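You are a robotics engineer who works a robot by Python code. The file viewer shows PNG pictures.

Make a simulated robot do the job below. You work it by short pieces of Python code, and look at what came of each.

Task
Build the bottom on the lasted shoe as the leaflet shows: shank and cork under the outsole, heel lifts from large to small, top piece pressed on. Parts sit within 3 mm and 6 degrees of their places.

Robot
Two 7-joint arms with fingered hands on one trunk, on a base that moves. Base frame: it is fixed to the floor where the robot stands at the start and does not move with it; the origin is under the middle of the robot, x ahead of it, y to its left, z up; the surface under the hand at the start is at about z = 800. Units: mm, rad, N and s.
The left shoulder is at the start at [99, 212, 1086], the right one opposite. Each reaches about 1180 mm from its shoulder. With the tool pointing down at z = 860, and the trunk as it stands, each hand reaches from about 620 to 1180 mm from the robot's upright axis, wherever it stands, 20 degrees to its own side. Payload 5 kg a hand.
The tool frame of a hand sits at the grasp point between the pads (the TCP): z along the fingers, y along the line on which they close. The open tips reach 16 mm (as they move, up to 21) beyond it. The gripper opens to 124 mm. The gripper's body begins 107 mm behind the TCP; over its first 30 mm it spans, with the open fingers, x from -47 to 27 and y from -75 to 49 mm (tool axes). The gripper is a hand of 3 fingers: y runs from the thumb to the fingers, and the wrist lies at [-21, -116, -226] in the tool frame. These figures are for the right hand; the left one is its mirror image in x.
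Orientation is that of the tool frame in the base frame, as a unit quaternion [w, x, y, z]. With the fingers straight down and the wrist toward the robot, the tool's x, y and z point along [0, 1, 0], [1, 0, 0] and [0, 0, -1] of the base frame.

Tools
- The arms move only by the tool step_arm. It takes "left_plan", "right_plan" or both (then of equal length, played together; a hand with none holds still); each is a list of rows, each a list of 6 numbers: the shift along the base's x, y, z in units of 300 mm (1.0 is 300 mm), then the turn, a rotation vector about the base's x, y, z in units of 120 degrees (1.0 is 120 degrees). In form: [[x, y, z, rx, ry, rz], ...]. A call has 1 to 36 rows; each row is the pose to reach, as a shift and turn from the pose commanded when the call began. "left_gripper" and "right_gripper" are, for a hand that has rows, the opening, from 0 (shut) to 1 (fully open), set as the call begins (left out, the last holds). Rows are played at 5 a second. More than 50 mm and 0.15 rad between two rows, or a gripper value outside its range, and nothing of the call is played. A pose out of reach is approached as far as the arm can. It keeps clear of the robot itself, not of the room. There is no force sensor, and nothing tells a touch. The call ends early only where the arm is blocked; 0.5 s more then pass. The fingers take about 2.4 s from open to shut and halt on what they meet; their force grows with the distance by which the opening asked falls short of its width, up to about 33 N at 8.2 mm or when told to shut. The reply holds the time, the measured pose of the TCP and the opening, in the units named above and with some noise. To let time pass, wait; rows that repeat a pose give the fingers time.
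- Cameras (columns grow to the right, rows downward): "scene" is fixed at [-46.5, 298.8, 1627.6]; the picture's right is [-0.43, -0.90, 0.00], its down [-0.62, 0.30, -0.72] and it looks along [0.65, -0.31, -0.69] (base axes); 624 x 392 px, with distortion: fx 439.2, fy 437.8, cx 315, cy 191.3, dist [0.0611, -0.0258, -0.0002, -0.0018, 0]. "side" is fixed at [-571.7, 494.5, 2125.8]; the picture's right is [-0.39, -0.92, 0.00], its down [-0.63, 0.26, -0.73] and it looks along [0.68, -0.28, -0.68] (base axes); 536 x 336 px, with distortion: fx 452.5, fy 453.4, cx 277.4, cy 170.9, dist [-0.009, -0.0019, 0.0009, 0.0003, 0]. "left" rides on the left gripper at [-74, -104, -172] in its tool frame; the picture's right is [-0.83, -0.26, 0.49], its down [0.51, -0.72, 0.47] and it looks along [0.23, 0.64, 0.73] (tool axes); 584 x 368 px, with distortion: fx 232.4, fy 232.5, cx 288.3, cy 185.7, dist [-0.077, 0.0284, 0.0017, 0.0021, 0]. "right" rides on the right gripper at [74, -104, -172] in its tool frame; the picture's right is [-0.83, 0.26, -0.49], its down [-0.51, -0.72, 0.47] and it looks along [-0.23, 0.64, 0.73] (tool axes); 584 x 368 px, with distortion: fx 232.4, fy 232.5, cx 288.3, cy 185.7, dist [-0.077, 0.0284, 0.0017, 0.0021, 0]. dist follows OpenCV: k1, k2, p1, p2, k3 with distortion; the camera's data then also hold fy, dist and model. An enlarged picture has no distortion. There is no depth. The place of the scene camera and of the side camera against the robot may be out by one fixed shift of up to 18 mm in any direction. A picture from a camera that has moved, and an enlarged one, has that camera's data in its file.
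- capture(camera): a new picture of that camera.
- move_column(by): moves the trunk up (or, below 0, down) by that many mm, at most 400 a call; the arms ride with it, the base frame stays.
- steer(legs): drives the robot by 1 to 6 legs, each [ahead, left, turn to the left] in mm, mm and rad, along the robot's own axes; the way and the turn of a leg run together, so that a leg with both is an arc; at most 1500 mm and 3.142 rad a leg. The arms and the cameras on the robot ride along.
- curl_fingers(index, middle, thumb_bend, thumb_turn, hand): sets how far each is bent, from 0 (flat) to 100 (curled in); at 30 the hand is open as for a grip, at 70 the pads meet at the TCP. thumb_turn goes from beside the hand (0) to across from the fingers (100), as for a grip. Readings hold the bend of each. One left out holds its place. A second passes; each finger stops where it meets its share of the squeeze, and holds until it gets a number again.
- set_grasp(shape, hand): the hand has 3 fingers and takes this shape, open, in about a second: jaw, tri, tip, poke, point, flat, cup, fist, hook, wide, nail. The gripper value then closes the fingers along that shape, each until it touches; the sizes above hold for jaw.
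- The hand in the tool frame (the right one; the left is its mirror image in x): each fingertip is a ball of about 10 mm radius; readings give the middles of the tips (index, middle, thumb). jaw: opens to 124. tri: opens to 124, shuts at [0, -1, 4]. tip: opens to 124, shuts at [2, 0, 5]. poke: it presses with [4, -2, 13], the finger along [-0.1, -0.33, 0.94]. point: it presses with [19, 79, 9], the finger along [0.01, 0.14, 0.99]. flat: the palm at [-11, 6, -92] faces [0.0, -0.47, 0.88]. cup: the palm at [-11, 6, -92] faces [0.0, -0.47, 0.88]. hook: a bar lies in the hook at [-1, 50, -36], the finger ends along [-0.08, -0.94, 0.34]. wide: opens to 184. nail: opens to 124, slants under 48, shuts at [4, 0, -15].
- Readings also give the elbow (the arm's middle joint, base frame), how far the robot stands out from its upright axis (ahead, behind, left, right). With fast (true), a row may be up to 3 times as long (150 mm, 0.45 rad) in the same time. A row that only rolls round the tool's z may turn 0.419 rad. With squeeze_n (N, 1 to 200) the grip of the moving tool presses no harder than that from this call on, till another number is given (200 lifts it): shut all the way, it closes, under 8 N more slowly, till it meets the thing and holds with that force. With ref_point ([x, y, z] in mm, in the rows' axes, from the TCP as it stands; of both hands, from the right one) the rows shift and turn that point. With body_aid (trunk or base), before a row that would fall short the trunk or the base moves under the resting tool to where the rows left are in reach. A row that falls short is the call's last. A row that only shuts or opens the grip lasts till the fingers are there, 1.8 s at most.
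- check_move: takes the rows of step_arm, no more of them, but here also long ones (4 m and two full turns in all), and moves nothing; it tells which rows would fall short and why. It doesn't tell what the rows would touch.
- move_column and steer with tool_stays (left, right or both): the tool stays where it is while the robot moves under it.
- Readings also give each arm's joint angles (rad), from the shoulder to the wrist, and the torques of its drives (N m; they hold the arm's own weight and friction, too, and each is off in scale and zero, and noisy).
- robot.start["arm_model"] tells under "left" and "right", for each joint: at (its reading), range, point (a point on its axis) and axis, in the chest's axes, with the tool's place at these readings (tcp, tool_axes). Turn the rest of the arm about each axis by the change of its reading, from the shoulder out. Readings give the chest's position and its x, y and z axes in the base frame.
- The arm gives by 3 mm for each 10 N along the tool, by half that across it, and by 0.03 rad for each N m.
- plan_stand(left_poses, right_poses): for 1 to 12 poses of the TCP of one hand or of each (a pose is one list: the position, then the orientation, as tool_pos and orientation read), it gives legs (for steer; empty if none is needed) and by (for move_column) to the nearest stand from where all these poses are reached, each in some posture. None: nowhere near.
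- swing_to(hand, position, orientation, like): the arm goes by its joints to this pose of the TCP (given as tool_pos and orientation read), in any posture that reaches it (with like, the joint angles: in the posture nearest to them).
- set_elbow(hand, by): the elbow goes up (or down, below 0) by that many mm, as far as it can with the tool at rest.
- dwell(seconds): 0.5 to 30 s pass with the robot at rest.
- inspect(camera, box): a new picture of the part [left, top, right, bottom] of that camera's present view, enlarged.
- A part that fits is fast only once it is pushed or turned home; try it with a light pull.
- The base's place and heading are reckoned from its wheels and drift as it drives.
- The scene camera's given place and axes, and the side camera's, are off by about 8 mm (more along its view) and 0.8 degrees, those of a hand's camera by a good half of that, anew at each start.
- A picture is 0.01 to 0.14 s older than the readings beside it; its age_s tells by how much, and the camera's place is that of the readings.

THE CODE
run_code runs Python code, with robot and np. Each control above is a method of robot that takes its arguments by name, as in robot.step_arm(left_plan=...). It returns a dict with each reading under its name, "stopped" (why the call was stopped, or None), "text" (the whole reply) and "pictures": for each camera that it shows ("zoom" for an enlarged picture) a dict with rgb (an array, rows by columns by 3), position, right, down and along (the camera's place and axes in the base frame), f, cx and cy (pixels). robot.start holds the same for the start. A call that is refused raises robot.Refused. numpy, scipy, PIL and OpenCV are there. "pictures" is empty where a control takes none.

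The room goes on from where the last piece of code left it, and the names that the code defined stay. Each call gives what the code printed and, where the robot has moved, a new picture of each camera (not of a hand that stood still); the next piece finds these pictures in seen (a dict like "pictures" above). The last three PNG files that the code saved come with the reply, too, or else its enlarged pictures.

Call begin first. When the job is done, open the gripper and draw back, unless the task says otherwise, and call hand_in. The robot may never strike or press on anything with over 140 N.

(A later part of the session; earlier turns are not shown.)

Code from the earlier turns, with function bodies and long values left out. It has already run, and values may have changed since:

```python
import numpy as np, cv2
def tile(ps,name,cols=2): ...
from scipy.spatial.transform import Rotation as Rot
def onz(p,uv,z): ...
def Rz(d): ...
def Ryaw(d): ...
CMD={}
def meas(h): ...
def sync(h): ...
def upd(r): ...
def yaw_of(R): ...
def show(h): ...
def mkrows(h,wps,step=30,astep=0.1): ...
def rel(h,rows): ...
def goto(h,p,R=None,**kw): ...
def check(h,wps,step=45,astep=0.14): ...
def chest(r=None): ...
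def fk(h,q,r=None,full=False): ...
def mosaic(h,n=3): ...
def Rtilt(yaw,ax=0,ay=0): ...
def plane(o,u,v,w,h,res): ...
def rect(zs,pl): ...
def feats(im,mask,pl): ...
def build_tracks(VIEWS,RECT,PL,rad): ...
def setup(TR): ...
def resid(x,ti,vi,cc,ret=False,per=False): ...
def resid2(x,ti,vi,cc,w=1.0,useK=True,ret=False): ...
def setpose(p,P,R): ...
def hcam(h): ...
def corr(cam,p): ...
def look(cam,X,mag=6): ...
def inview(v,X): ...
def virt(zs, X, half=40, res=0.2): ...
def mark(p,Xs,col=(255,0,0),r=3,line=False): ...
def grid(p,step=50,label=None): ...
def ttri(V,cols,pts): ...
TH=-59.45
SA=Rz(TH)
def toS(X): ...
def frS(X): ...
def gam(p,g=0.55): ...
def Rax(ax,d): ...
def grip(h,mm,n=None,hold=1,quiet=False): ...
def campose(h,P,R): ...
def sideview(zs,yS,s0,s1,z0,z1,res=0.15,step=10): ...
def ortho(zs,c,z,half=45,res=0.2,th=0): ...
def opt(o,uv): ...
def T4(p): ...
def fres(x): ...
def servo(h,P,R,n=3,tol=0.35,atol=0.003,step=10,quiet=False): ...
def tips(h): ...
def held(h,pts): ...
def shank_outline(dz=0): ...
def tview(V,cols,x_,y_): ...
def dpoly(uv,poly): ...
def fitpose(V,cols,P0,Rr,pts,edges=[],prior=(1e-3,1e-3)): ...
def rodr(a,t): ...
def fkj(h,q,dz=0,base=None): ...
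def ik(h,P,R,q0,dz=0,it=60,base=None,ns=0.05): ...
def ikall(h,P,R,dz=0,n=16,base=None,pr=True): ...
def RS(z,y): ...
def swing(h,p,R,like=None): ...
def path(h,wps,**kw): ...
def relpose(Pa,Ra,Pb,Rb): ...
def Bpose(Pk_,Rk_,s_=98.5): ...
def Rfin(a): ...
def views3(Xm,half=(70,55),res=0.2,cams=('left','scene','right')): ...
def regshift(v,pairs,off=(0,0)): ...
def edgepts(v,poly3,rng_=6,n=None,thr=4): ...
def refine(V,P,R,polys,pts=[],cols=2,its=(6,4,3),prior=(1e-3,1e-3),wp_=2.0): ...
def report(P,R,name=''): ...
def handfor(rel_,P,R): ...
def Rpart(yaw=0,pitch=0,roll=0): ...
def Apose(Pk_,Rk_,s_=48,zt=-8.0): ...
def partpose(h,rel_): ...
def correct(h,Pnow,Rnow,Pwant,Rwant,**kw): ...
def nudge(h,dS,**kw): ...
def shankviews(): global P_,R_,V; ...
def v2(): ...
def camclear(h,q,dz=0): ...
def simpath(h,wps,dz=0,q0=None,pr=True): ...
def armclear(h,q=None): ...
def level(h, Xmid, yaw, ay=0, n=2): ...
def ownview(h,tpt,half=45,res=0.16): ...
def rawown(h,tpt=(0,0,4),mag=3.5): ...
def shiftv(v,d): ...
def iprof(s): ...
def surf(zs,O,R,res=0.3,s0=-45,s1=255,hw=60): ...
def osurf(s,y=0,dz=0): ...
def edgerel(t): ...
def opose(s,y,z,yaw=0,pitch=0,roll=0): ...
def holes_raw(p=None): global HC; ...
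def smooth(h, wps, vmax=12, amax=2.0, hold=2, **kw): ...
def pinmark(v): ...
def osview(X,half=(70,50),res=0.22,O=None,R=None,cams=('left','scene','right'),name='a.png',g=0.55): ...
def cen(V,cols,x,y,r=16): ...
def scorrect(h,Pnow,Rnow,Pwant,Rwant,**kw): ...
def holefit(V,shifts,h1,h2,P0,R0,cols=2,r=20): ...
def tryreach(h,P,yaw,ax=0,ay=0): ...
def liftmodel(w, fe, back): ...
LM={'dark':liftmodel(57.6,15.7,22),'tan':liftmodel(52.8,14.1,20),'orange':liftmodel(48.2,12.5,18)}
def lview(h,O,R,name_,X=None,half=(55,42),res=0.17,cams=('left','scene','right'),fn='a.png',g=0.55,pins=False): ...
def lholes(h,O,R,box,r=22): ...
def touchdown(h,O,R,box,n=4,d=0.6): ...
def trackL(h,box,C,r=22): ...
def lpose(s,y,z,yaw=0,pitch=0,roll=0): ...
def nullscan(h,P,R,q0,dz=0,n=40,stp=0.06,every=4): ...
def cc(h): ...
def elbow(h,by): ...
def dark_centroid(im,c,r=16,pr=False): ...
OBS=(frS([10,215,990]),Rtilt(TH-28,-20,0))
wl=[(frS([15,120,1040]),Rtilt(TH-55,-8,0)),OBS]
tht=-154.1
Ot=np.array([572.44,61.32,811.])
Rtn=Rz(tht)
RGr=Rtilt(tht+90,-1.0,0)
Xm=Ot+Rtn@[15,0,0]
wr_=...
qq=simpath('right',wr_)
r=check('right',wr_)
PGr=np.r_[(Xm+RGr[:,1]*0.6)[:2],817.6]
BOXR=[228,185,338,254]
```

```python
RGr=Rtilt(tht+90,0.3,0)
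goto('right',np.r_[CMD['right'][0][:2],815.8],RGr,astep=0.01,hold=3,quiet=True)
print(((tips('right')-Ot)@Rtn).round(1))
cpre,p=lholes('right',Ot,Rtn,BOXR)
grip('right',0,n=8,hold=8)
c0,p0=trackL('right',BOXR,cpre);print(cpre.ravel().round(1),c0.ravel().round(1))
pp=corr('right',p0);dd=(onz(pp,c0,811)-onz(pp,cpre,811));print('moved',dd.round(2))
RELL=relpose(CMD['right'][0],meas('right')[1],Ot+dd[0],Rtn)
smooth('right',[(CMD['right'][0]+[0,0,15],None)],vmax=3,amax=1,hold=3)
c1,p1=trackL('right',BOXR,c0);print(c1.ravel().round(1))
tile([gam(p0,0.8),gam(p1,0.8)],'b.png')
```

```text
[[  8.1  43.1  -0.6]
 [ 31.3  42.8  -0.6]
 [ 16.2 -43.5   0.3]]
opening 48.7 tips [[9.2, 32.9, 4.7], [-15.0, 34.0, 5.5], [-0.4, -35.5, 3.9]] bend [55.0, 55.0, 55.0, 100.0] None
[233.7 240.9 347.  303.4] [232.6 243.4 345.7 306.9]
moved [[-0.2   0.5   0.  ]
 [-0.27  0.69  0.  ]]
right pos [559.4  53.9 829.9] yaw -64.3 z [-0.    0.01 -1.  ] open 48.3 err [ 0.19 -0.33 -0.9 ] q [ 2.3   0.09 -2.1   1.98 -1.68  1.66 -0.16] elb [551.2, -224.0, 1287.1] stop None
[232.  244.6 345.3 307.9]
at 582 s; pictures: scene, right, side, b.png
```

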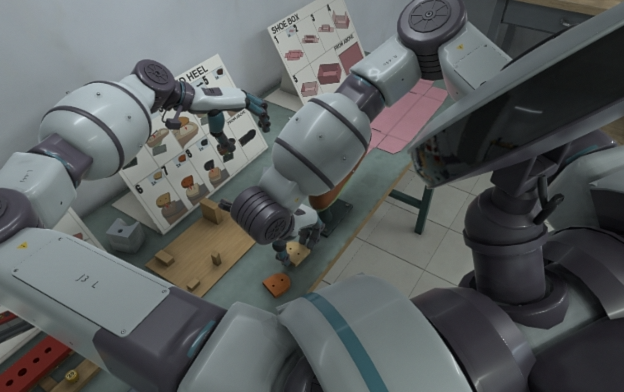

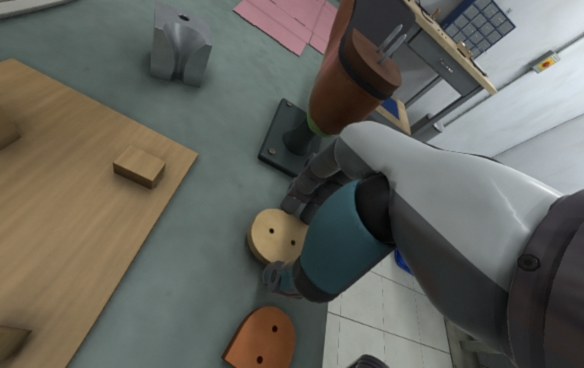

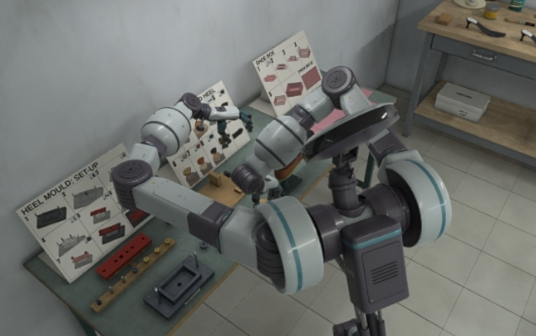

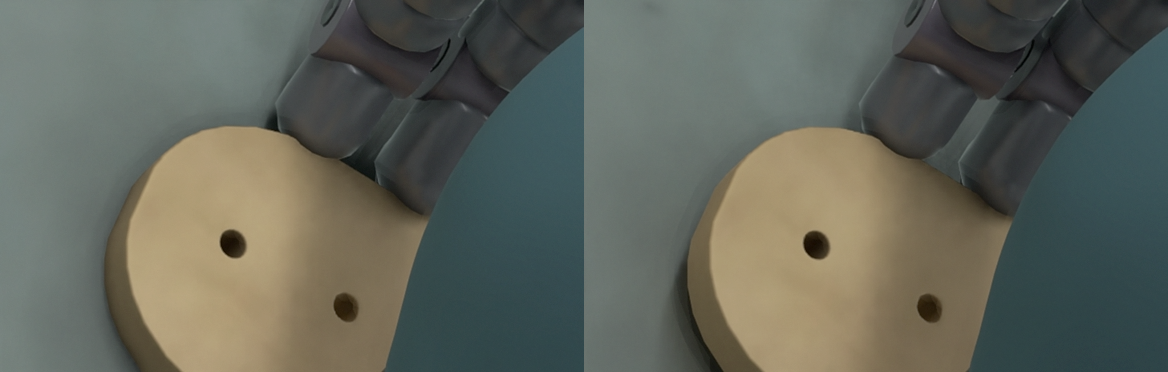

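```python
y0=tht-TH;o=toS(Ot)
wc=[lpose(o[0]-3,o[1],900,y0),lpose(o[0]-3,o[1],1008,y0),lpose(0,0,1008,0),lpose(0,0,1003,0)]
simpath('right',wc+[lpose(0,0,964)]);r=check('right',wc+[lpose(0,0,964)])
if 'every row' in r['text']:
    smooth('right',wc[:2],vmax=13,amax=2.5)
    c1,p1=trackL('right',BOXR,c1);print(c1.ravel().round(1))
    smooth('right',wc[2:3],vmax=15,amax=2.5,quiet=True);smooth('right',wc[3:],vmax=3,amax=1,hold=3)
    c1,p1=trackL('right',BOXR,c1);print(c1.ravel().round(1),cc('right'))
    O_=frS([0,0,1003])
    V=lview(None,O_,SA,'tan',X=frS([12,0,980]),half=(50,50),res=0.17,pins=True,g=0.7)
```

```text
[ 2.42  0.11 -2.04  2.01 -1.57  1.67 -0.21] margin 0.33 err 0.000 cam 108 elbS [ 125. -177. 1346.] wrS [-230.  -22. 1131.]
   [ 2.59  0.16 -1.95  2.02 -1.41  1.73 -0.3 ] margin 0.28 err 0.000 cam 108 elbS [ 125. -215. 1421.] wrS [-230.  -22. 1239.]
   [ 2.25  0.85 -1.66  2.21 -1.98  1.12 -2.19] margin 0.24 err 0.000 cam 108 elbS [ 334. -440. 1254.] wrS [  36. -113. 1239.]
   [ 2.22  0.85 -1.64  2.21 -2.    1.13 -2.19] margin 0.30 err 0.000 cam 108 elbS [ 335. -440. 1245.] wrS [  36. -113. 1234.]
   [ 2.15  0.85 -1.66  2.22 -2.08  1.11 -2.17] margin 0.30 err 0.000 cam 108 elbS [ 336. -438. 1221.] wrS [  36. -113. 1195.]
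every row is in reach
right fingertips at the last pose, as now bent (base frame): [[657.0, -25.0, 964.0], [670.0, -46.0, 963.0], [602.0, -68.0, 965.0]]
right pos [ 556.1   55.8 1013. ] yaw -64.3 z [-0.    0.01 -1.  ] open 48.3 err [-1.79 -0.51  0.2 ] q [ 2.54  0.18 -1.89  2.03 -1.44  1.8  -0.29] elb [516.0, -265.0, 1397.9] stop None
[231.9 244.7 345.5 307.9]
right pos [ 632.5  -49.9 1008.6] yaw 30.2 z [-0.01 -0.   -1.  ] open 48.0 err [-1.03 -0.23  0.8 ] q [ 2.55  0.79 -2.04  2.22 -1.96  0.89 -2.06] elb [403.6, -529.4, 1356.6] stop None
[230.5 244.8 343.5 308.4] 108
at 596 s; pictures: scene, right, side, a.png
```

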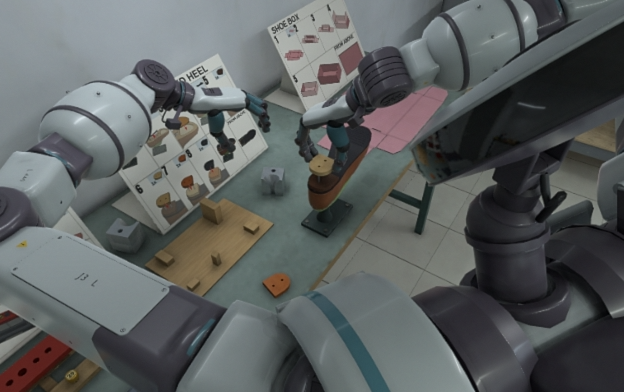

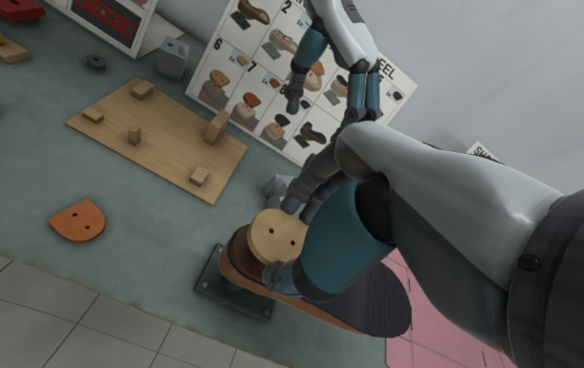

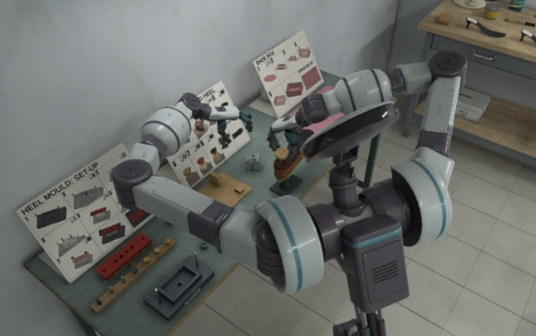

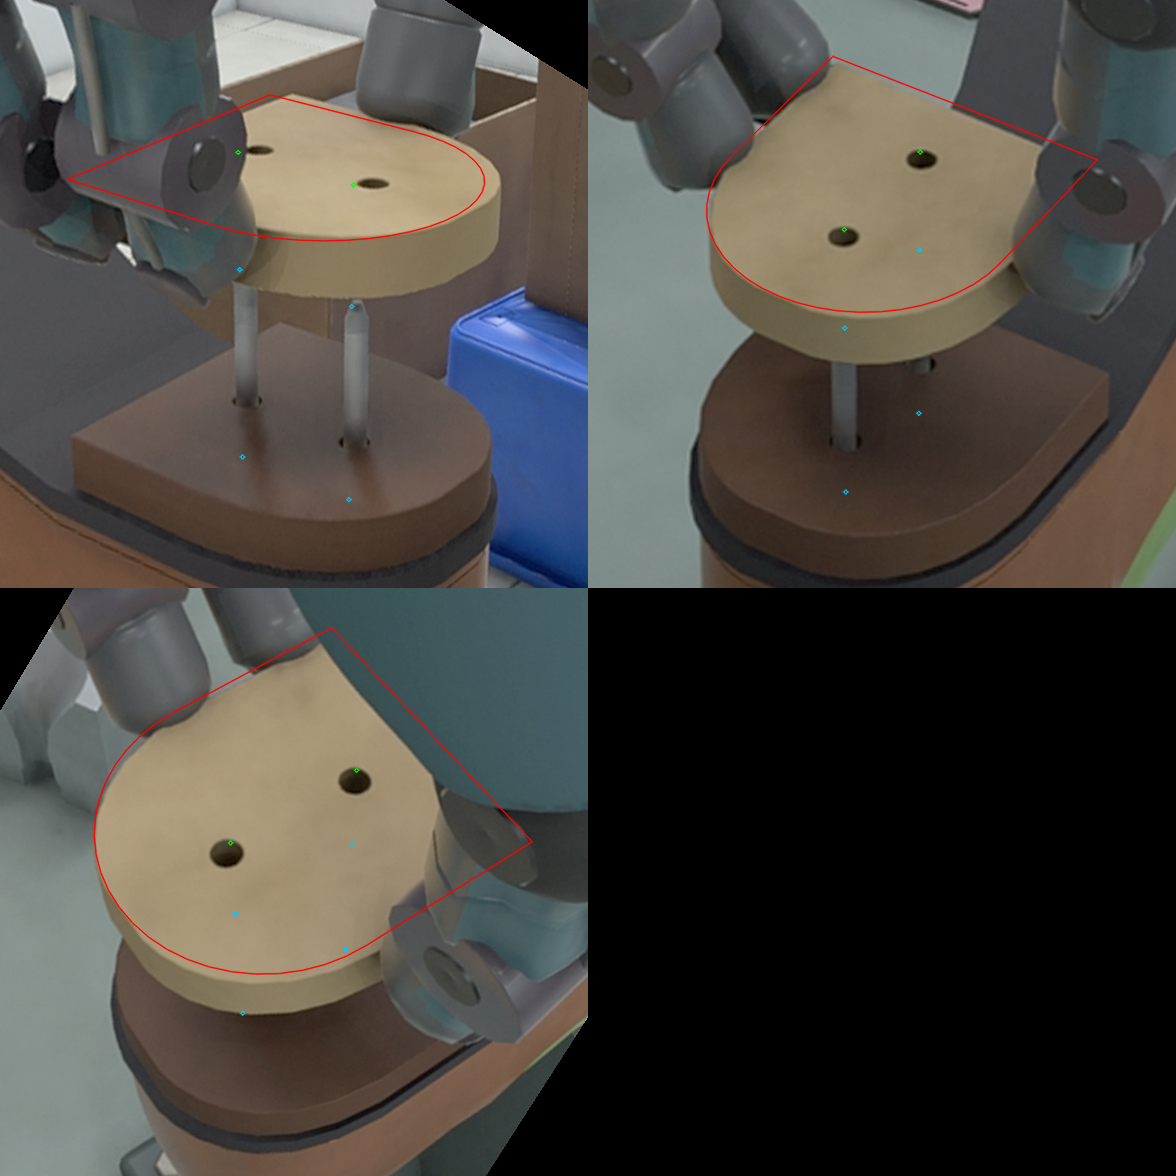

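```python
SH=[(5,-4),(-0.4,-3.5),(0,0)]
Vs=[shiftv(v,d) for v,d in zip(V,SH)];M=LM['tan']
pts=[((0,0,0),(372.5,183)),((24,0,0),(258,150)),((0,0,0),(843.5,236.5)),((24,0,0),(921.5,158.5)),(M[0],(292,94))]
P2,R2=fitpose(Vs,2,O_,SA,pts);report(P2,R2)
P3,R3=refine(Vs[:2],P2,R2,[M[4:24]],pts[:4],its=(4,3));report(P3,R3)
tile([mark(v,P3+M@R3.T,line=True) for v in Vs[:2]],'b.png')
e=Rot.from_matrix(SA.T@R3).as_euler('ZYX',degrees=True)
if np.abs(e).max()<4:
    O_=frS([0,0,993.8]);scorrect('right',P3,R3,O_,SA,vmax=3,amax=1,hold=3)
    V=lview(None,O_,SA,'tan',X=frS([12,0,976]),half=(50,45),res=0.17,pins=True,g=0.7,cams=('left','scene'))
```

```text
fit res [-0.1  0.1  0.1 -0.5 -0.2 -0.2  0.1  0.6 -0.3 -0. ]
 S pos [  -1.97   -1.21 1002.63] yaw -1.06 pitch(toe up) 0.09 roll 0.84
edges 35 med res 0.67 pts [-3.8 -0.1 -3.1  0.6  0.2 -2.4  0.9 -0.2]
 S pos [  -1.43   -0.95 1002.62] yaw -1.27 pitch(toe up) -0.54 roll 0.84
right pos [633.9 -49.6 999.5] yaw 31.4 z [-0.01 -0.02 -1.  ] open 48.0 err [-1.51  0.5   0.4 ] q [ 2.54  0.78 -2.05  2.21 -1.96  0.88 -2.1 ] elb [410.6, -526.2, 1351.6] stop None
at 598 s; pictures: scene, right, side, b.png, a.png
```

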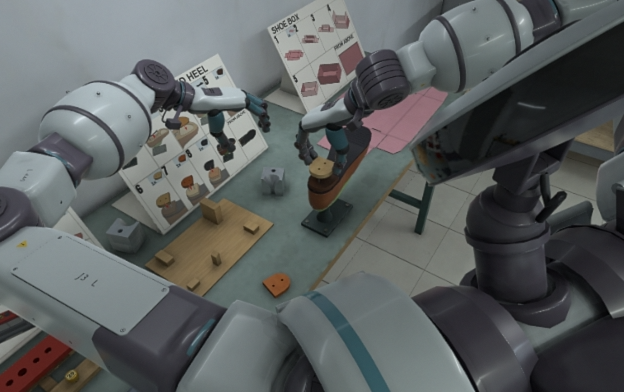

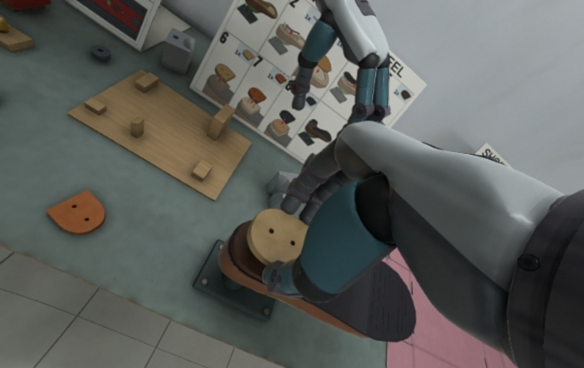

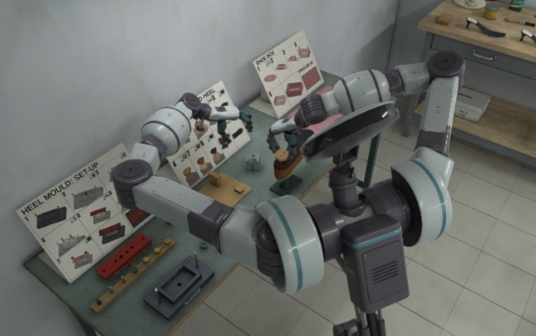

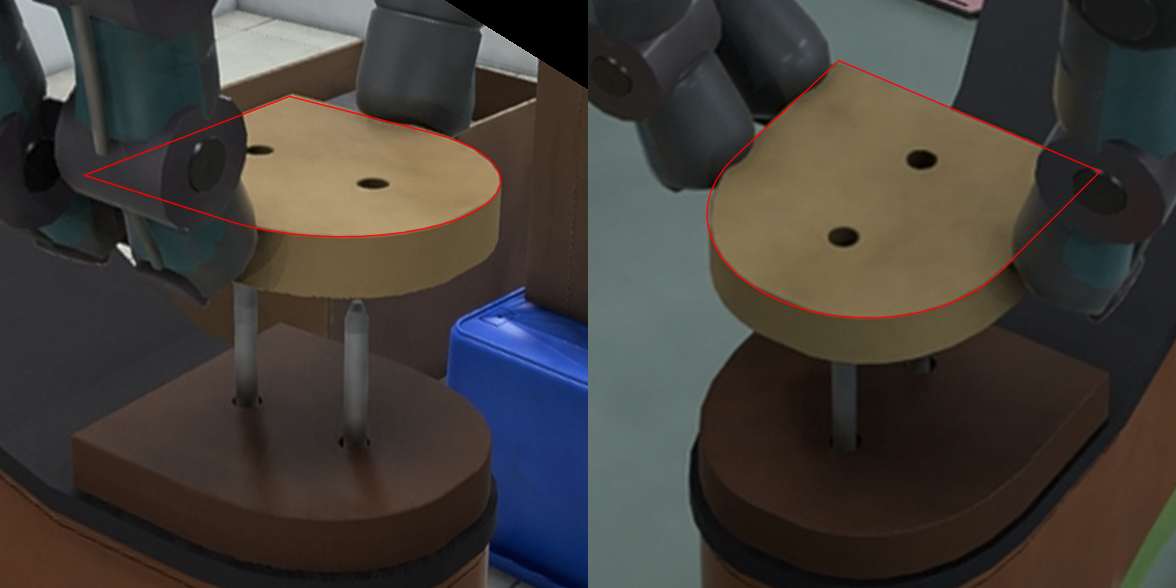

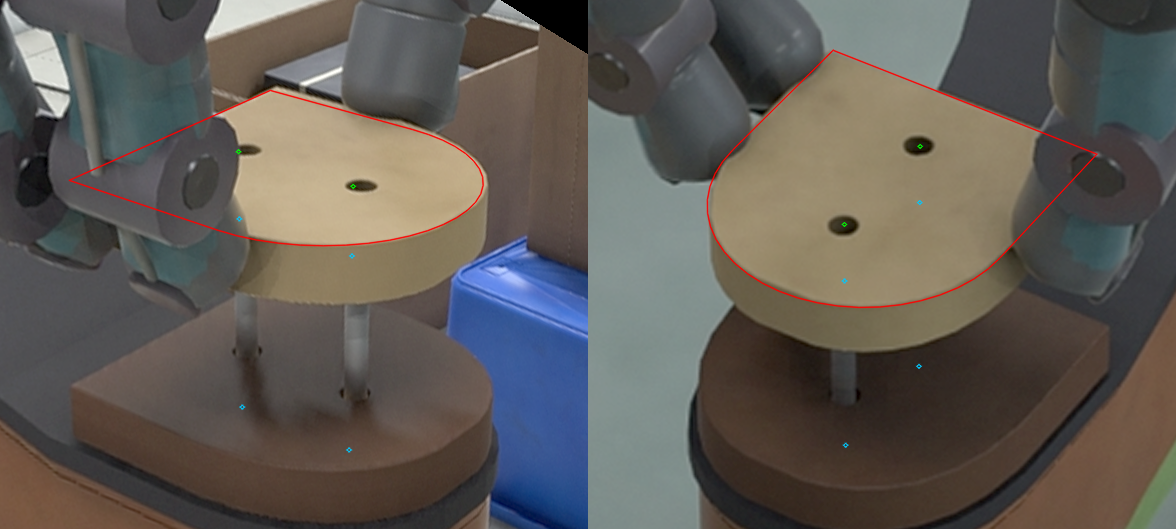

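```python
Vs=[shiftv(v,d) for v,d in zip(V,SH)]
P2,R2=fitpose(Vs,2,O_,SA,[((0,0,0),(361,185.5)),((24,0,0),(246,149.5)),((0,0,0),(843.5,225)),((24,0,0),(918,146)),(M[0],(275,87))]);report(P2,R2)
def insert(h,P2,R2,box,c1,name_,cams):
    e=toS(P2+12*R2[:,0]);nudge(h,[-(e[0]-12),-e[1],0],quiet=True,hold=2)
    smooth(h,[(CMD[h][0]+[0,0,-8],None)],vmax=1.5,amax=1,hold=2,quiet=True)
    c2,p2=trackL(h,box,c1);print(c1.ravel().round(1),c2.ravel().round(1));z=e[2]-8
    if np.abs(c2-c1).max()<5:
        smooth(h,[(CMD[h][0]+[0,0,-9],None)],vmax=2,amax=1,hold=2);z-=9
    print('top z now',z)
    return z,lview(None,frS([0,0,z]),SA,name_,X=frS([12,0,970]),half=(50,45),res=0.17,pins=True,g=0.7,cams=cams)
z,V=insert('right',P2,R2,BOXR,c1,'tan',('left','scene'))
```

```text
fit res [ 0.2 -0.3 -0.5  0.3  0.   0.3 -0.  -0.3  0.3 -0. ]
 S pos [ -0.49  -0.3  993.22] yaw 0.62 pitch(toe up) 0.53 roll -0.21
[230.5 244.8 343.5 308.4] [232.5 245.4 345.1 308.5]
right pos [635.8 -50.3 982.1] yaw 31.4 z [-0.01 -0.02 -1.  ] open 48.6 err [-0.01  0.14 -0.  ] q [ 2.51  0.78 -2.05  2.2  -2.    0.88 -2.08] elb [414.4, -526.0, 1343.0] stop None
top z now 976.3344022138235
at 602 s; pictures: scene, right, side, a.png
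```

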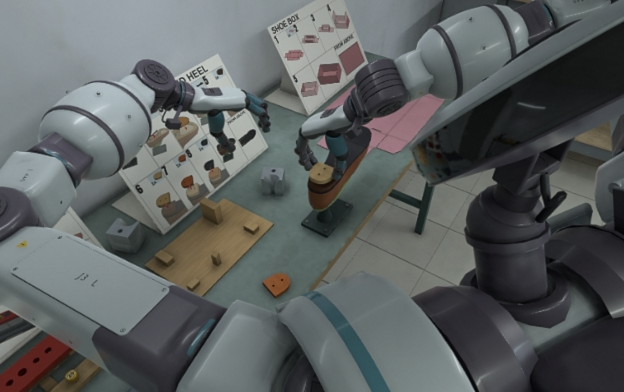

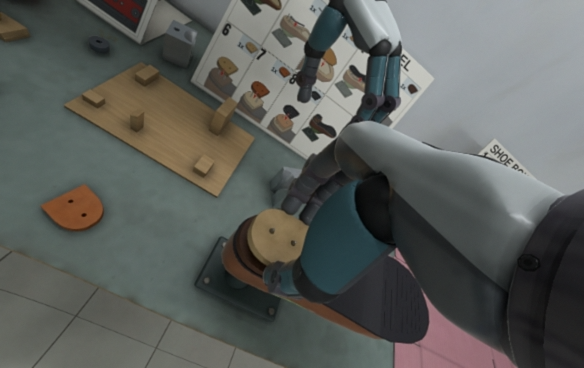

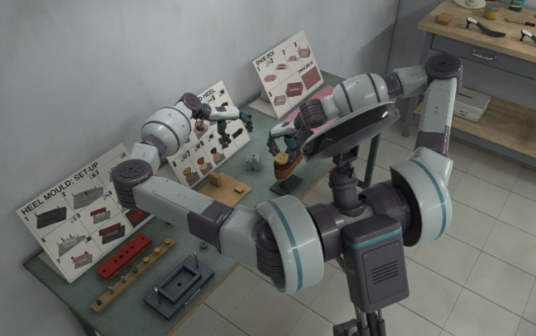

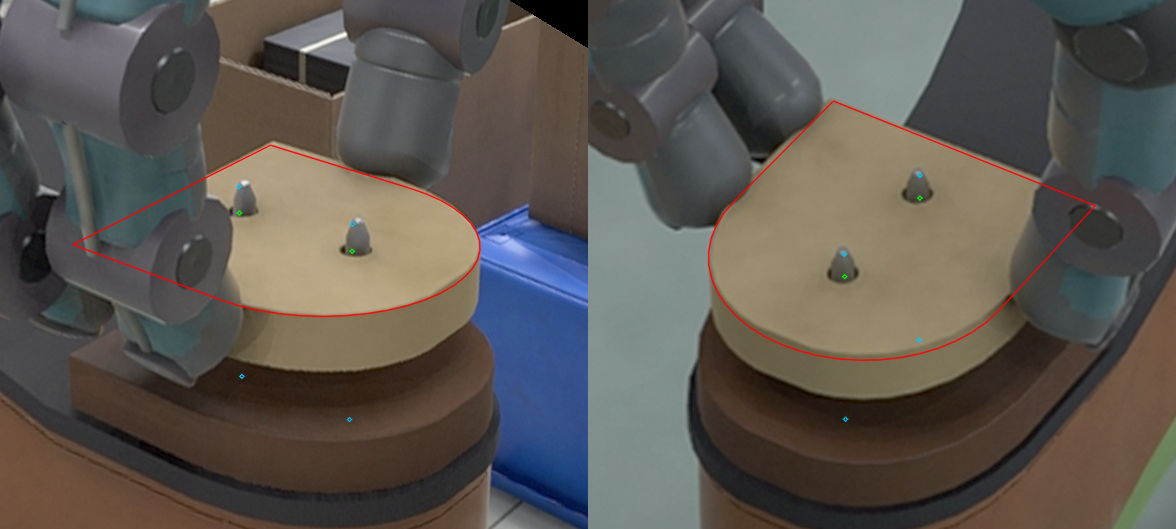

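```python
smooth('right',[(CMD['right'][0]+[0,0,-11.6]+SA@[-0.2,-0.1,0],None)],vmax=2.5,amax=1,hold=3,quiet=True)
grip('right',57,hold=2,quiet=True);grip('right',68,hold=2,quiet=True)
smooth('right',[(CMD['right'][0]+[0,0,75],None)],vmax=14,amax=3)
V=lview(None,frS([0,0,964.4]),SA,'tan',X=frS([12,0,962]),half=(50,45),res=0.17,pins=True,g=0.7,cams=('left','scene'),fn='b.png')
tho=106;Oo=np.array([509.6,109.0,811.]);Ro=Rz(tho)
V=lview(None,Oo,Ro,'orange',half=(45,40),res=0.15,g=0.8,cams=('scene','right'))
```

```text
right pos [ 635.   -51.  1046.2] yaw 31.4 z [-0.01 -0.02 -1.  ] open 65.8 err [-0.62 -0.68  0.7 ] q [ 2.62  0.79 -2.01  2.19 -1.82  0.92 -2.16] elb [395.0, -528.3, 1373.2] stop None
at 610 s; pictures: scene, right, side, b.png, a.png
```

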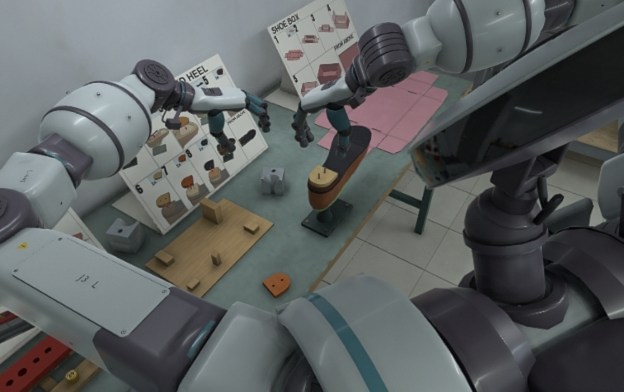

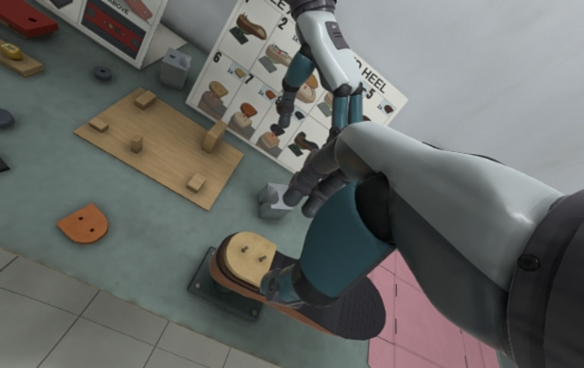

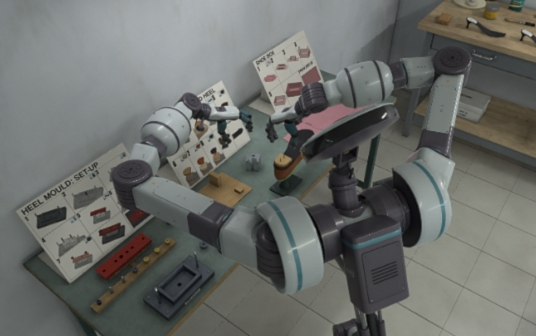

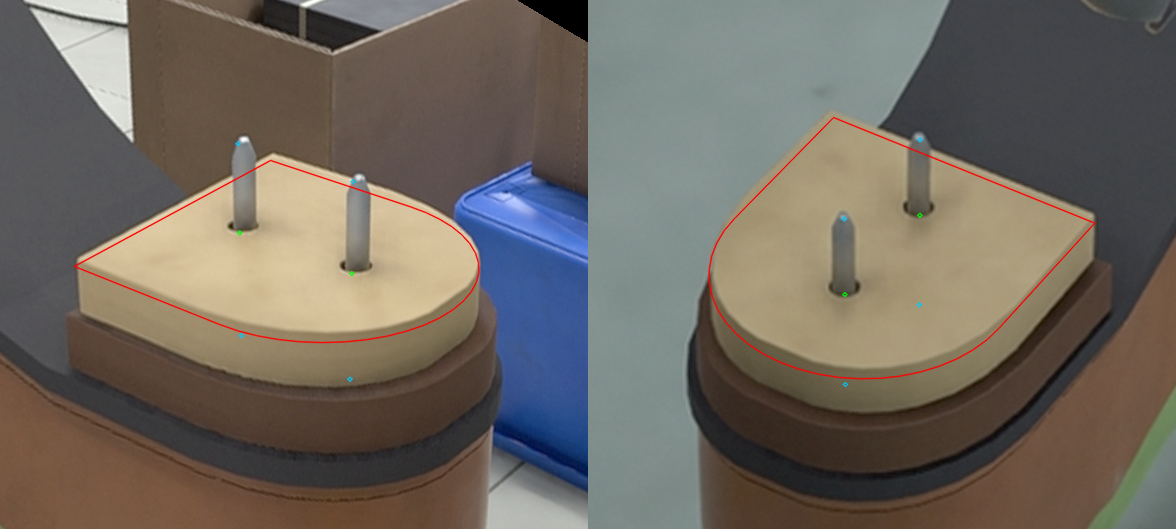

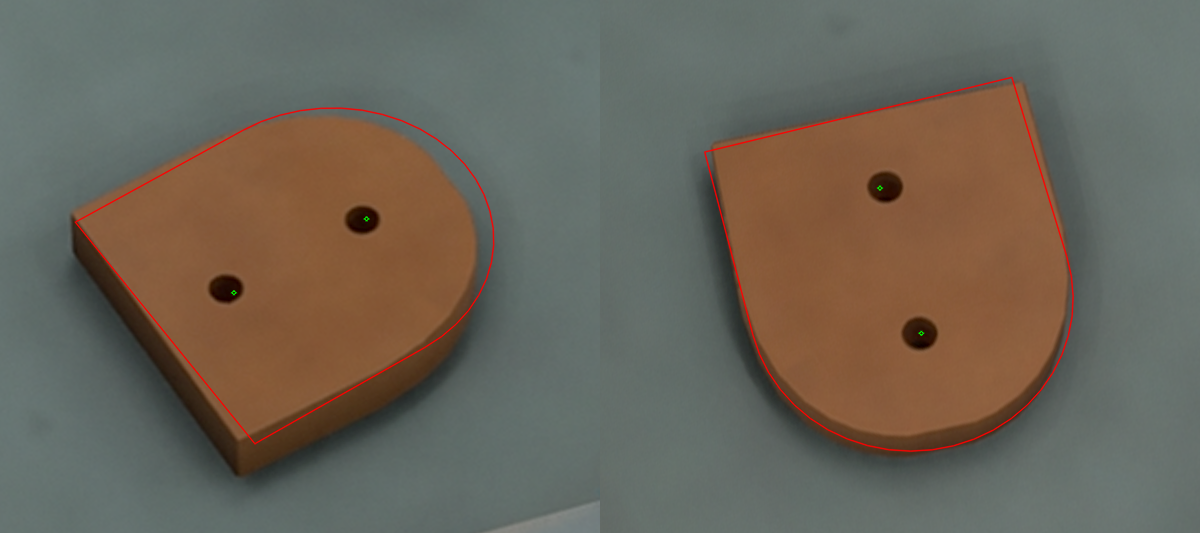

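```python
a=onz(V[0],cen(V,2,362,219,24),811.2)[0];b=onz(V[0],cen(V,2,226,289,24),811.2)[0];print(a,b,np.linalg.norm(a-b))
tho=np.degrees(np.arctan2(*(b-a)[[1,0]]));Oo=np.r_[a[:2],811.];Ro=Rz(tho);print(tho,toS(Oo))
LM['orange']=liftmodel(48.2,12.5,16);LM['tan']=liftmodel(52.8,14.1,19)
RGr=Rtilt(tho+90,0.3,0);Xm=Oo+Ro@[16,0,0];print(toS(Xm))
wr_=[(frS([-120,-20,1060]),Ryaw(-50)),(Xm+[0,0,230],Ryaw(-110)),(Xm+[0,0,200],RGr),(Xm+[0,0,70],RGr),(Xm+[0,0,6],RGr)]
qq=simpath('right',wr_);print(armclear('right',qq));r=check('right',wr_)
nullscan('right',Xm+[0,0,6],RGr,qq)
print('cam S',toS(campose('right',Xm+[0,0,6],RGr)['position']))
```

```text
[509.45 109.71 811.2 ] [503.89 133.01 811.2 ] 23.95731400782299
103.43260266141162 [-185.28  -24.7   811.  ]
[-200.57  -19.99  811.  ]
   [ 2.63  0.22 -1.86  2.12 -1.49  1.75 -0.5 ] margin 0.24 err 0.000 cam 108 elbS [ 143. -240. 1440.] wrS [-231.  -60. 1285.]
   [ 2.59 -0.01 -1.91  1.77 -0.88  1.78  0.35] margin 0.22 err 0.000 cam 106 elbS [  56. -172. 1422.] wrS [-291.   56. 1266.]
   [ 2.39  0.16 -1.83  1.71 -0.7   1.56  1.17] margin 0.25 err 0.000 cam 73 elbS [ 142. -184. 1334.] wrS [-187.   96. 1237.]
   [ 2.16  0.15 -1.85  1.69 -0.92  1.51  1.18] margin 0.46 err 0.000 cam 73 elbS [ 149. -167. 1227.] wrS [-187.   96. 1107.]
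   [ 2.06  0.14 -1.87  1.65 -1.02  1.49  1.17] margin 0.51 err 0.000 cam 77 elbS [ 145. -165. 1177.] wrS [-187.   96. 1043.]
128
right hand would fall short: row 25, 26, 27, 28, 29, 30, 31, 32 (row 25: joint 7 at its end (1 is at the shoulder); short by 2.0 mm and 2.129 rad; another posture of the arm reaches the last pose; with body_aid the robot looks for a place from which the rows are in reach)
right fingertips at the last pose, as now bent (base frame): [[465.0, 107.0, 812.0], [459.0, 131.0, 812.0], [548.0, 135.0, 813.0]]
   [ 2.57 -0.24 -2.52  1.65 -0.22  1.07  0.58] m 0.04 cam 107 elbS [ -30. -128. 1392.] elb z 1392
   [ 2.51 -0.16 -2.43  1.65 -0.37  1.11  0.7 ] m 0.13 cam 105 elbS [  10. -130. 1370.] elb z 1370
   [ 2.44 -0.08 -2.34  1.65 -0.52  1.16  0.82] m 0.23 cam 102 elbS [  47. -133. 1341.] elb z 1341
   [ 2.35 -0.01 -2.23  1.65 -0.66  1.22  0.92] m 0.33 cam 98 elbS [  81. -139. 1307.] elb z 1307
   [ 2.26  0.05 -2.12  1.65 -0.79  1.3   1.02] m 0.45 cam 92 elbS [ 109. -146. 1267.] elb z 1267
   [ 2.16  0.1  -2.    1.65 -0.91  1.39  1.1 ] m 0.51 cam 86 elbS [ 131. -155. 1223.] elb z 1223
   [ 2.05  0.15 -1.87  1.65 -1.02  1.49  1.17] m 0.51 cam 78 elbS [ 145. -165. 1176.] elb z 1176
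   [ 2.    0.16 -1.8   1.65 -1.08  1.55  1.2 ] m 0.46 cam 74 elbS [ 150. -171. 1152.] elb z 1152
   [ 1.88  0.18 -1.67  1.65 -1.18  1.66  1.25] m 0.35 cam 66 elbS [ 152. -183. 1102.] elb z 1102
   [ 1.77  0.18 -1.53  1.65 -1.28  1.77  1.3 ] m 0.23 cam 58 elbS [ 147. -195. 1053.] elb z 1053
   [ 1.65  0.17 -1.4   1.65 -1.38  1.9   1.33] m 0.11 cam 52 elbS [ 133. -208. 1006.] elb z 1006
cam S [-98.96  57.64 994.62]
at 610 s; pictures: scene, side
```

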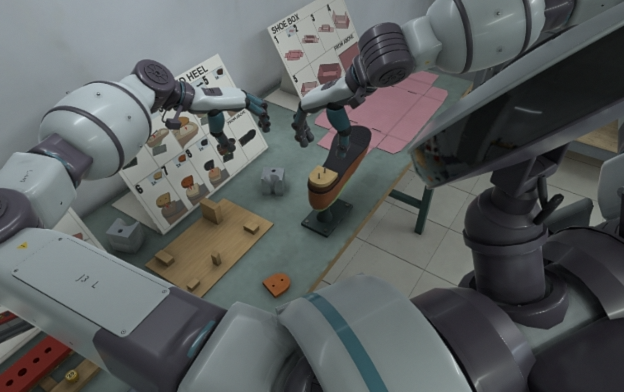

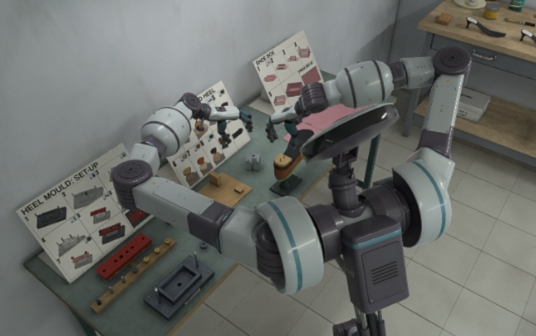

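```python
PL=(frS([-540,190,1000]),Rtilt(TH+10,-22,0))
wl=[(frS([-250,200,1040]),Rtilt(TH-10,-20,0)),(frS([-480,190,1040]),Rtilt(TH+5,-22,0)),PL]
r=check('left',wl)
if 'every row' in r['text']:
    smooth('left',wl,vmax=35,amax=8)
    grip('right',62,quiet=True)
    r=check('right',wr_[:2])
    if 'every row' in r['text']:
        smooth('right',wr_[:2],vmax=32,amax=8);print(cc('right'),armclear('right'))
        r=check('right',wr_[2:])
        if 'every row' in r['text']:
            smooth('right',wr_[2:3],vmax=32,amax=8);print(cc('right'),armclear('right'))
```

```text
every row is in reach
left fingertips at the last pose, as now bent (base frame): [[537.0, 485.0, 1012.0], [554.0, 502.0, 1012.0], [485.0, 558.0, 977.0]]
left pos [ 513.2  524.8 1000.1] yaw -49.3 z [ 0.24 -0.29 -0.93] open 72.6 err [-0.85  0.48  0.1 ] q [ 2.15  1.89 -1.69  1.95  2.44 -0.9  -1.16] elb [-36.6, 676.9, 1189.6] stop None
every row is in reach
right fingertips at the last pose, as now bent (base frame): [[499.0, 84.0, 1036.0], [477.0, 91.0, 1036.0], [519.0, 164.0, 1037.0]]
right pos [ 505.6  125.4 1040. ] yaw -110.0 z [ 0. -0. -1.] open 62.1 err [-0.13  0.13 -1.  ] q [ 2.62 -0.02 -1.94  1.77 -0.86  1.75  0.34] elb [494.3, -167.0, 1435.5] stop None
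106 386
every row is in reach
right fingertips at the last pose, as now bent (base frame): [[467.0, 107.0, 812.0], [462.0, 130.0, 812.0], [546.0, 135.0, 813.0]]
right pos [ 505.   124.9 1010.8] yaw -166.8 z [ 0. -0. -1.] open 62.1 err [-0.73 -0.37 -0.2 ] q [ 2.55  0.1  -2.01  1.71 -0.55  1.46  1.02] elb [518.8, -227.7, 1402.2] stop None
85 317
at 624 s; pictures: scene, right, left, side
```

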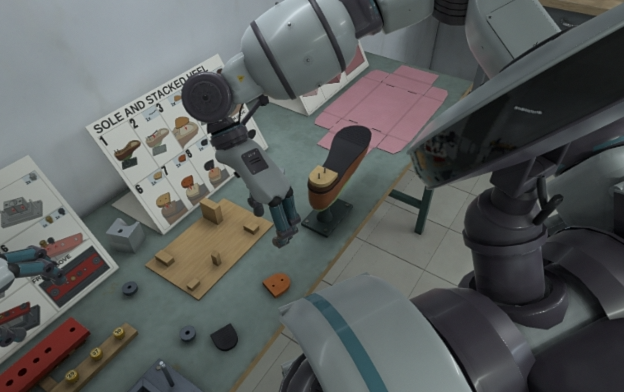

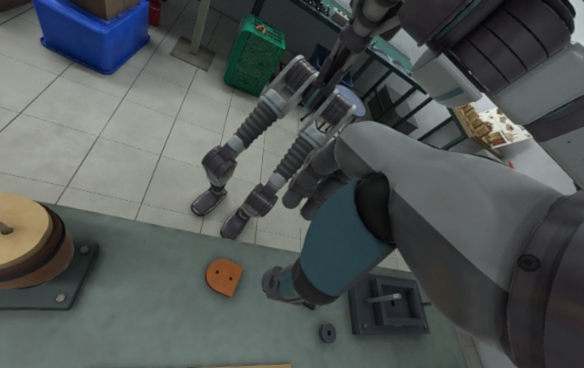

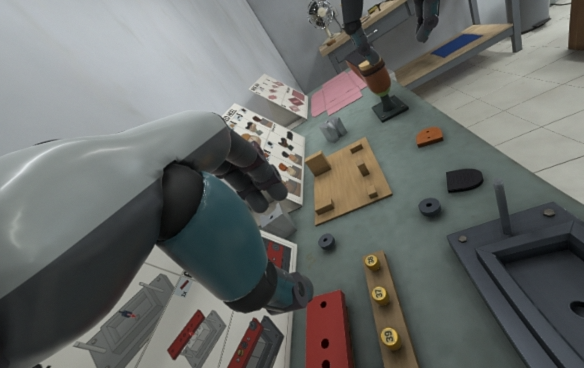

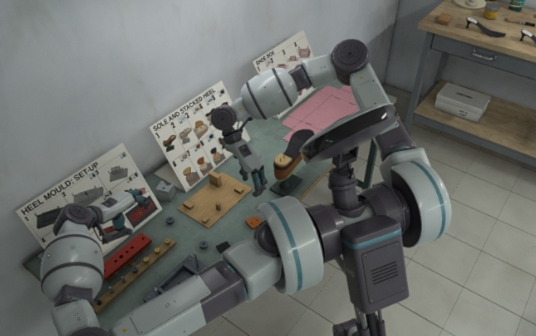

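```python
smooth('right',[(Xm+[0,0,70],RGr)],vmax=20,amax=5);print(cc('right'),armclear('right'))
if armclear('right')<185: elbow('right',70)
PGr=np.r_[(Xm+RGr[:,1]*0.6)[:2],817.0]
smooth('right',[(PGr+[0,0,16],RGr)],vmax=10,amax=3,hold=2,quiet=True);print(cc('right'),armclear('right'))
if armclear('right')>130:
    smooth('right',[(PGr,RGr)],vmax=3,amax=1,hold=3)
    print(((tips('right')-Oo)@Ro).round(1),armclear('right'))
    p=touchdown('right',Oo,Ro,BOXR,n=3)
V=lview('right',Oo,Ro,'orange',half=(62,50),res=0.2,g=0.8,cams=('scene','right'))
```

```text
right pos [505.2 124.7 880.3] yaw -166.8 z [ 0. -0. -1.] open 62.1 err [-0.53 -0.57 -0.7 ] q [ 2.35  0.07 -2.08  1.69 -0.71  1.35  1.03] elb [546.9, -215.6, 1312.2] stop None
90 212
90 170
right pos [505.1 125.2 818.3] yaw -166.8 z [ 0. -0. -1.] open 62.1 err [-0.05  0.07  1.3 ] q [ 2.25  0.07 -2.08  1.66 -0.81  1.33  1.04] elb [556.1, -212.0, 1253.8] stop None
[[  7.6  42.1   2.2]
 [ 30.6  41.5   1.3]
 [ 16.5 -41.1   4. ]] 160
px per mm [ 2.51 -1.86  2.82 -1.61] t [39.   0.7 14.3 -3.7  0.5  1.2 -0.7]
cmd z 816.4 moved 0.96 [ 2.5 -1.8  2.7 -1.5] t [38.1  0.3 14.  -3.1  0.4  1.1 -0.6]
cmd z 815.8 moved 0.63 [ 1.7 -1.1  1.9 -0.8] t [37.5  1.2 13.4 -3.7  0.4  1.1 -0.6]
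cmd z 815.2 moved 0.32 [ 0.9 -0.6  0.8 -0.6] t [37.1  0.4 13.6 -3.5  0.2  1.  -0.7]
at 635 s; pictures: scene, right, side, a.png
```

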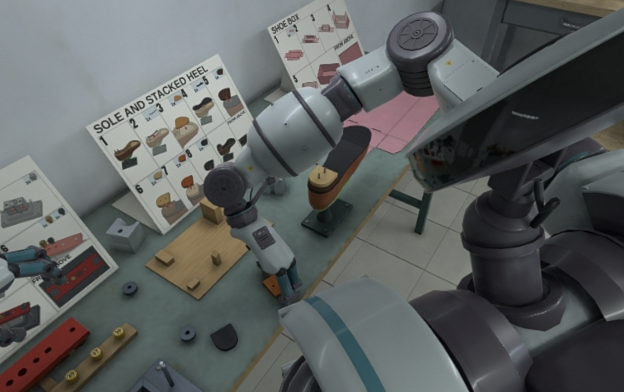

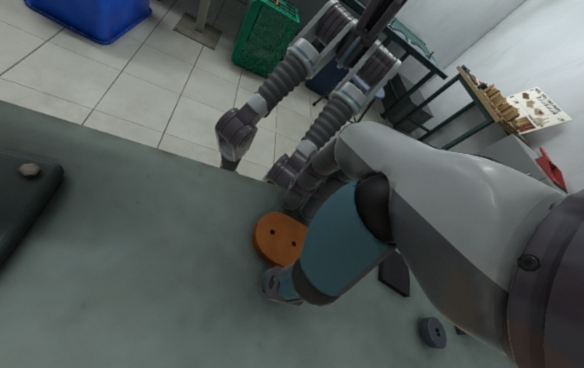

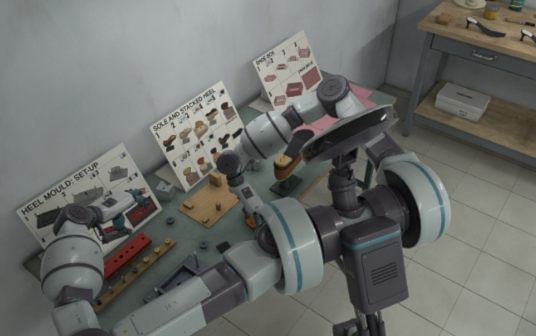

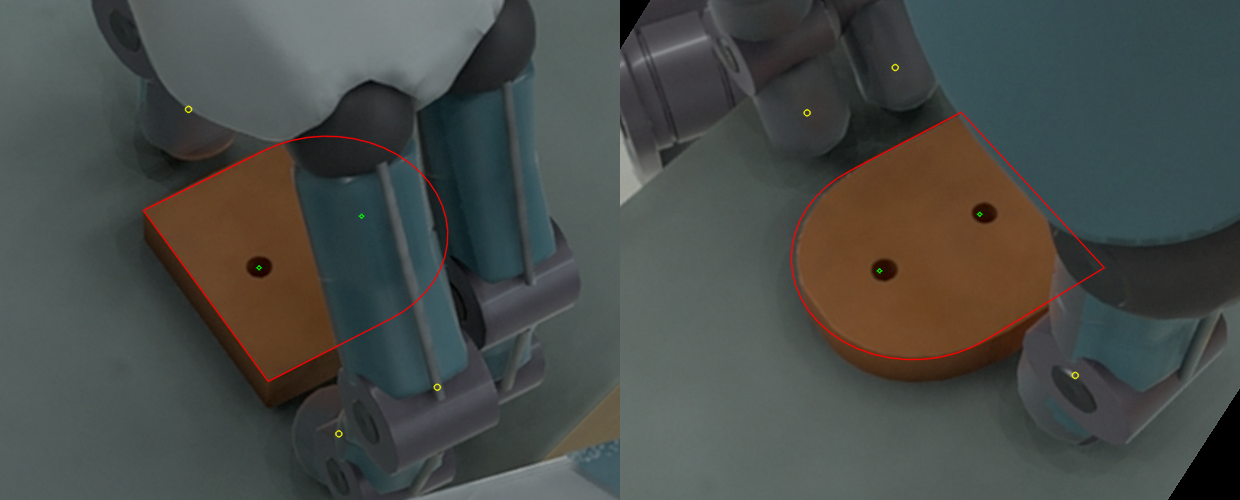

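```python
nudge('right',[0,0,0.2],quiet=True)
cpre,p=lholes('right',Oo,Ro,BOXR)
grip('right',0,n=8,hold=8)
c0,p0=trackL('right',BOXR,cpre);print(cpre.ravel().round(1),c0.ravel().round(1))
pp=corr('right',p0);dd=(onz(pp,c0,811)-onz(pp,cpre,811));print('moved',dd.round(2))
RELL=relpose(CMD['right'][0],meas('right')[1],Oo+dd[0],Ro)
smooth('right',[(CMD['right'][0]+[0,0,15],None)],vmax=3,amax=1,hold=3)
c1,p1=trackL('right',BOXR,c0);print(c1.ravel().round(1))
tile([gam(p0,0.7),gam(p1,0.7)],'b.png')
```

```text
opening 43.5 tips [[8.6, 30.2, 4.6], [-16.1, 30.0, 5.4], [-0.2, -34.7, 3.4]] bend [57.0, 57.0, 56.0, 100.0] None
[235.7 250.6 349.  313.1] [235.3 247.1 347.9 312.2]
moved [[-0.48 -0.41  0.  ]
 [ 0.01 -0.28  0.  ]]
right pos [504.7 125.2 830.9] yaw -166.8 z [ 0. -0. -1.] open 43.5 err [-0.45  0.07  0.5 ] q [ 2.26  0.07 -2.07  1.67 -0.8   1.34  1.05] elb [553.7, -214.2, 1262.8] stop None
[235.2 247.  347.7 312.1]
at 639 s; pictures: scene, right, side, b.png
```

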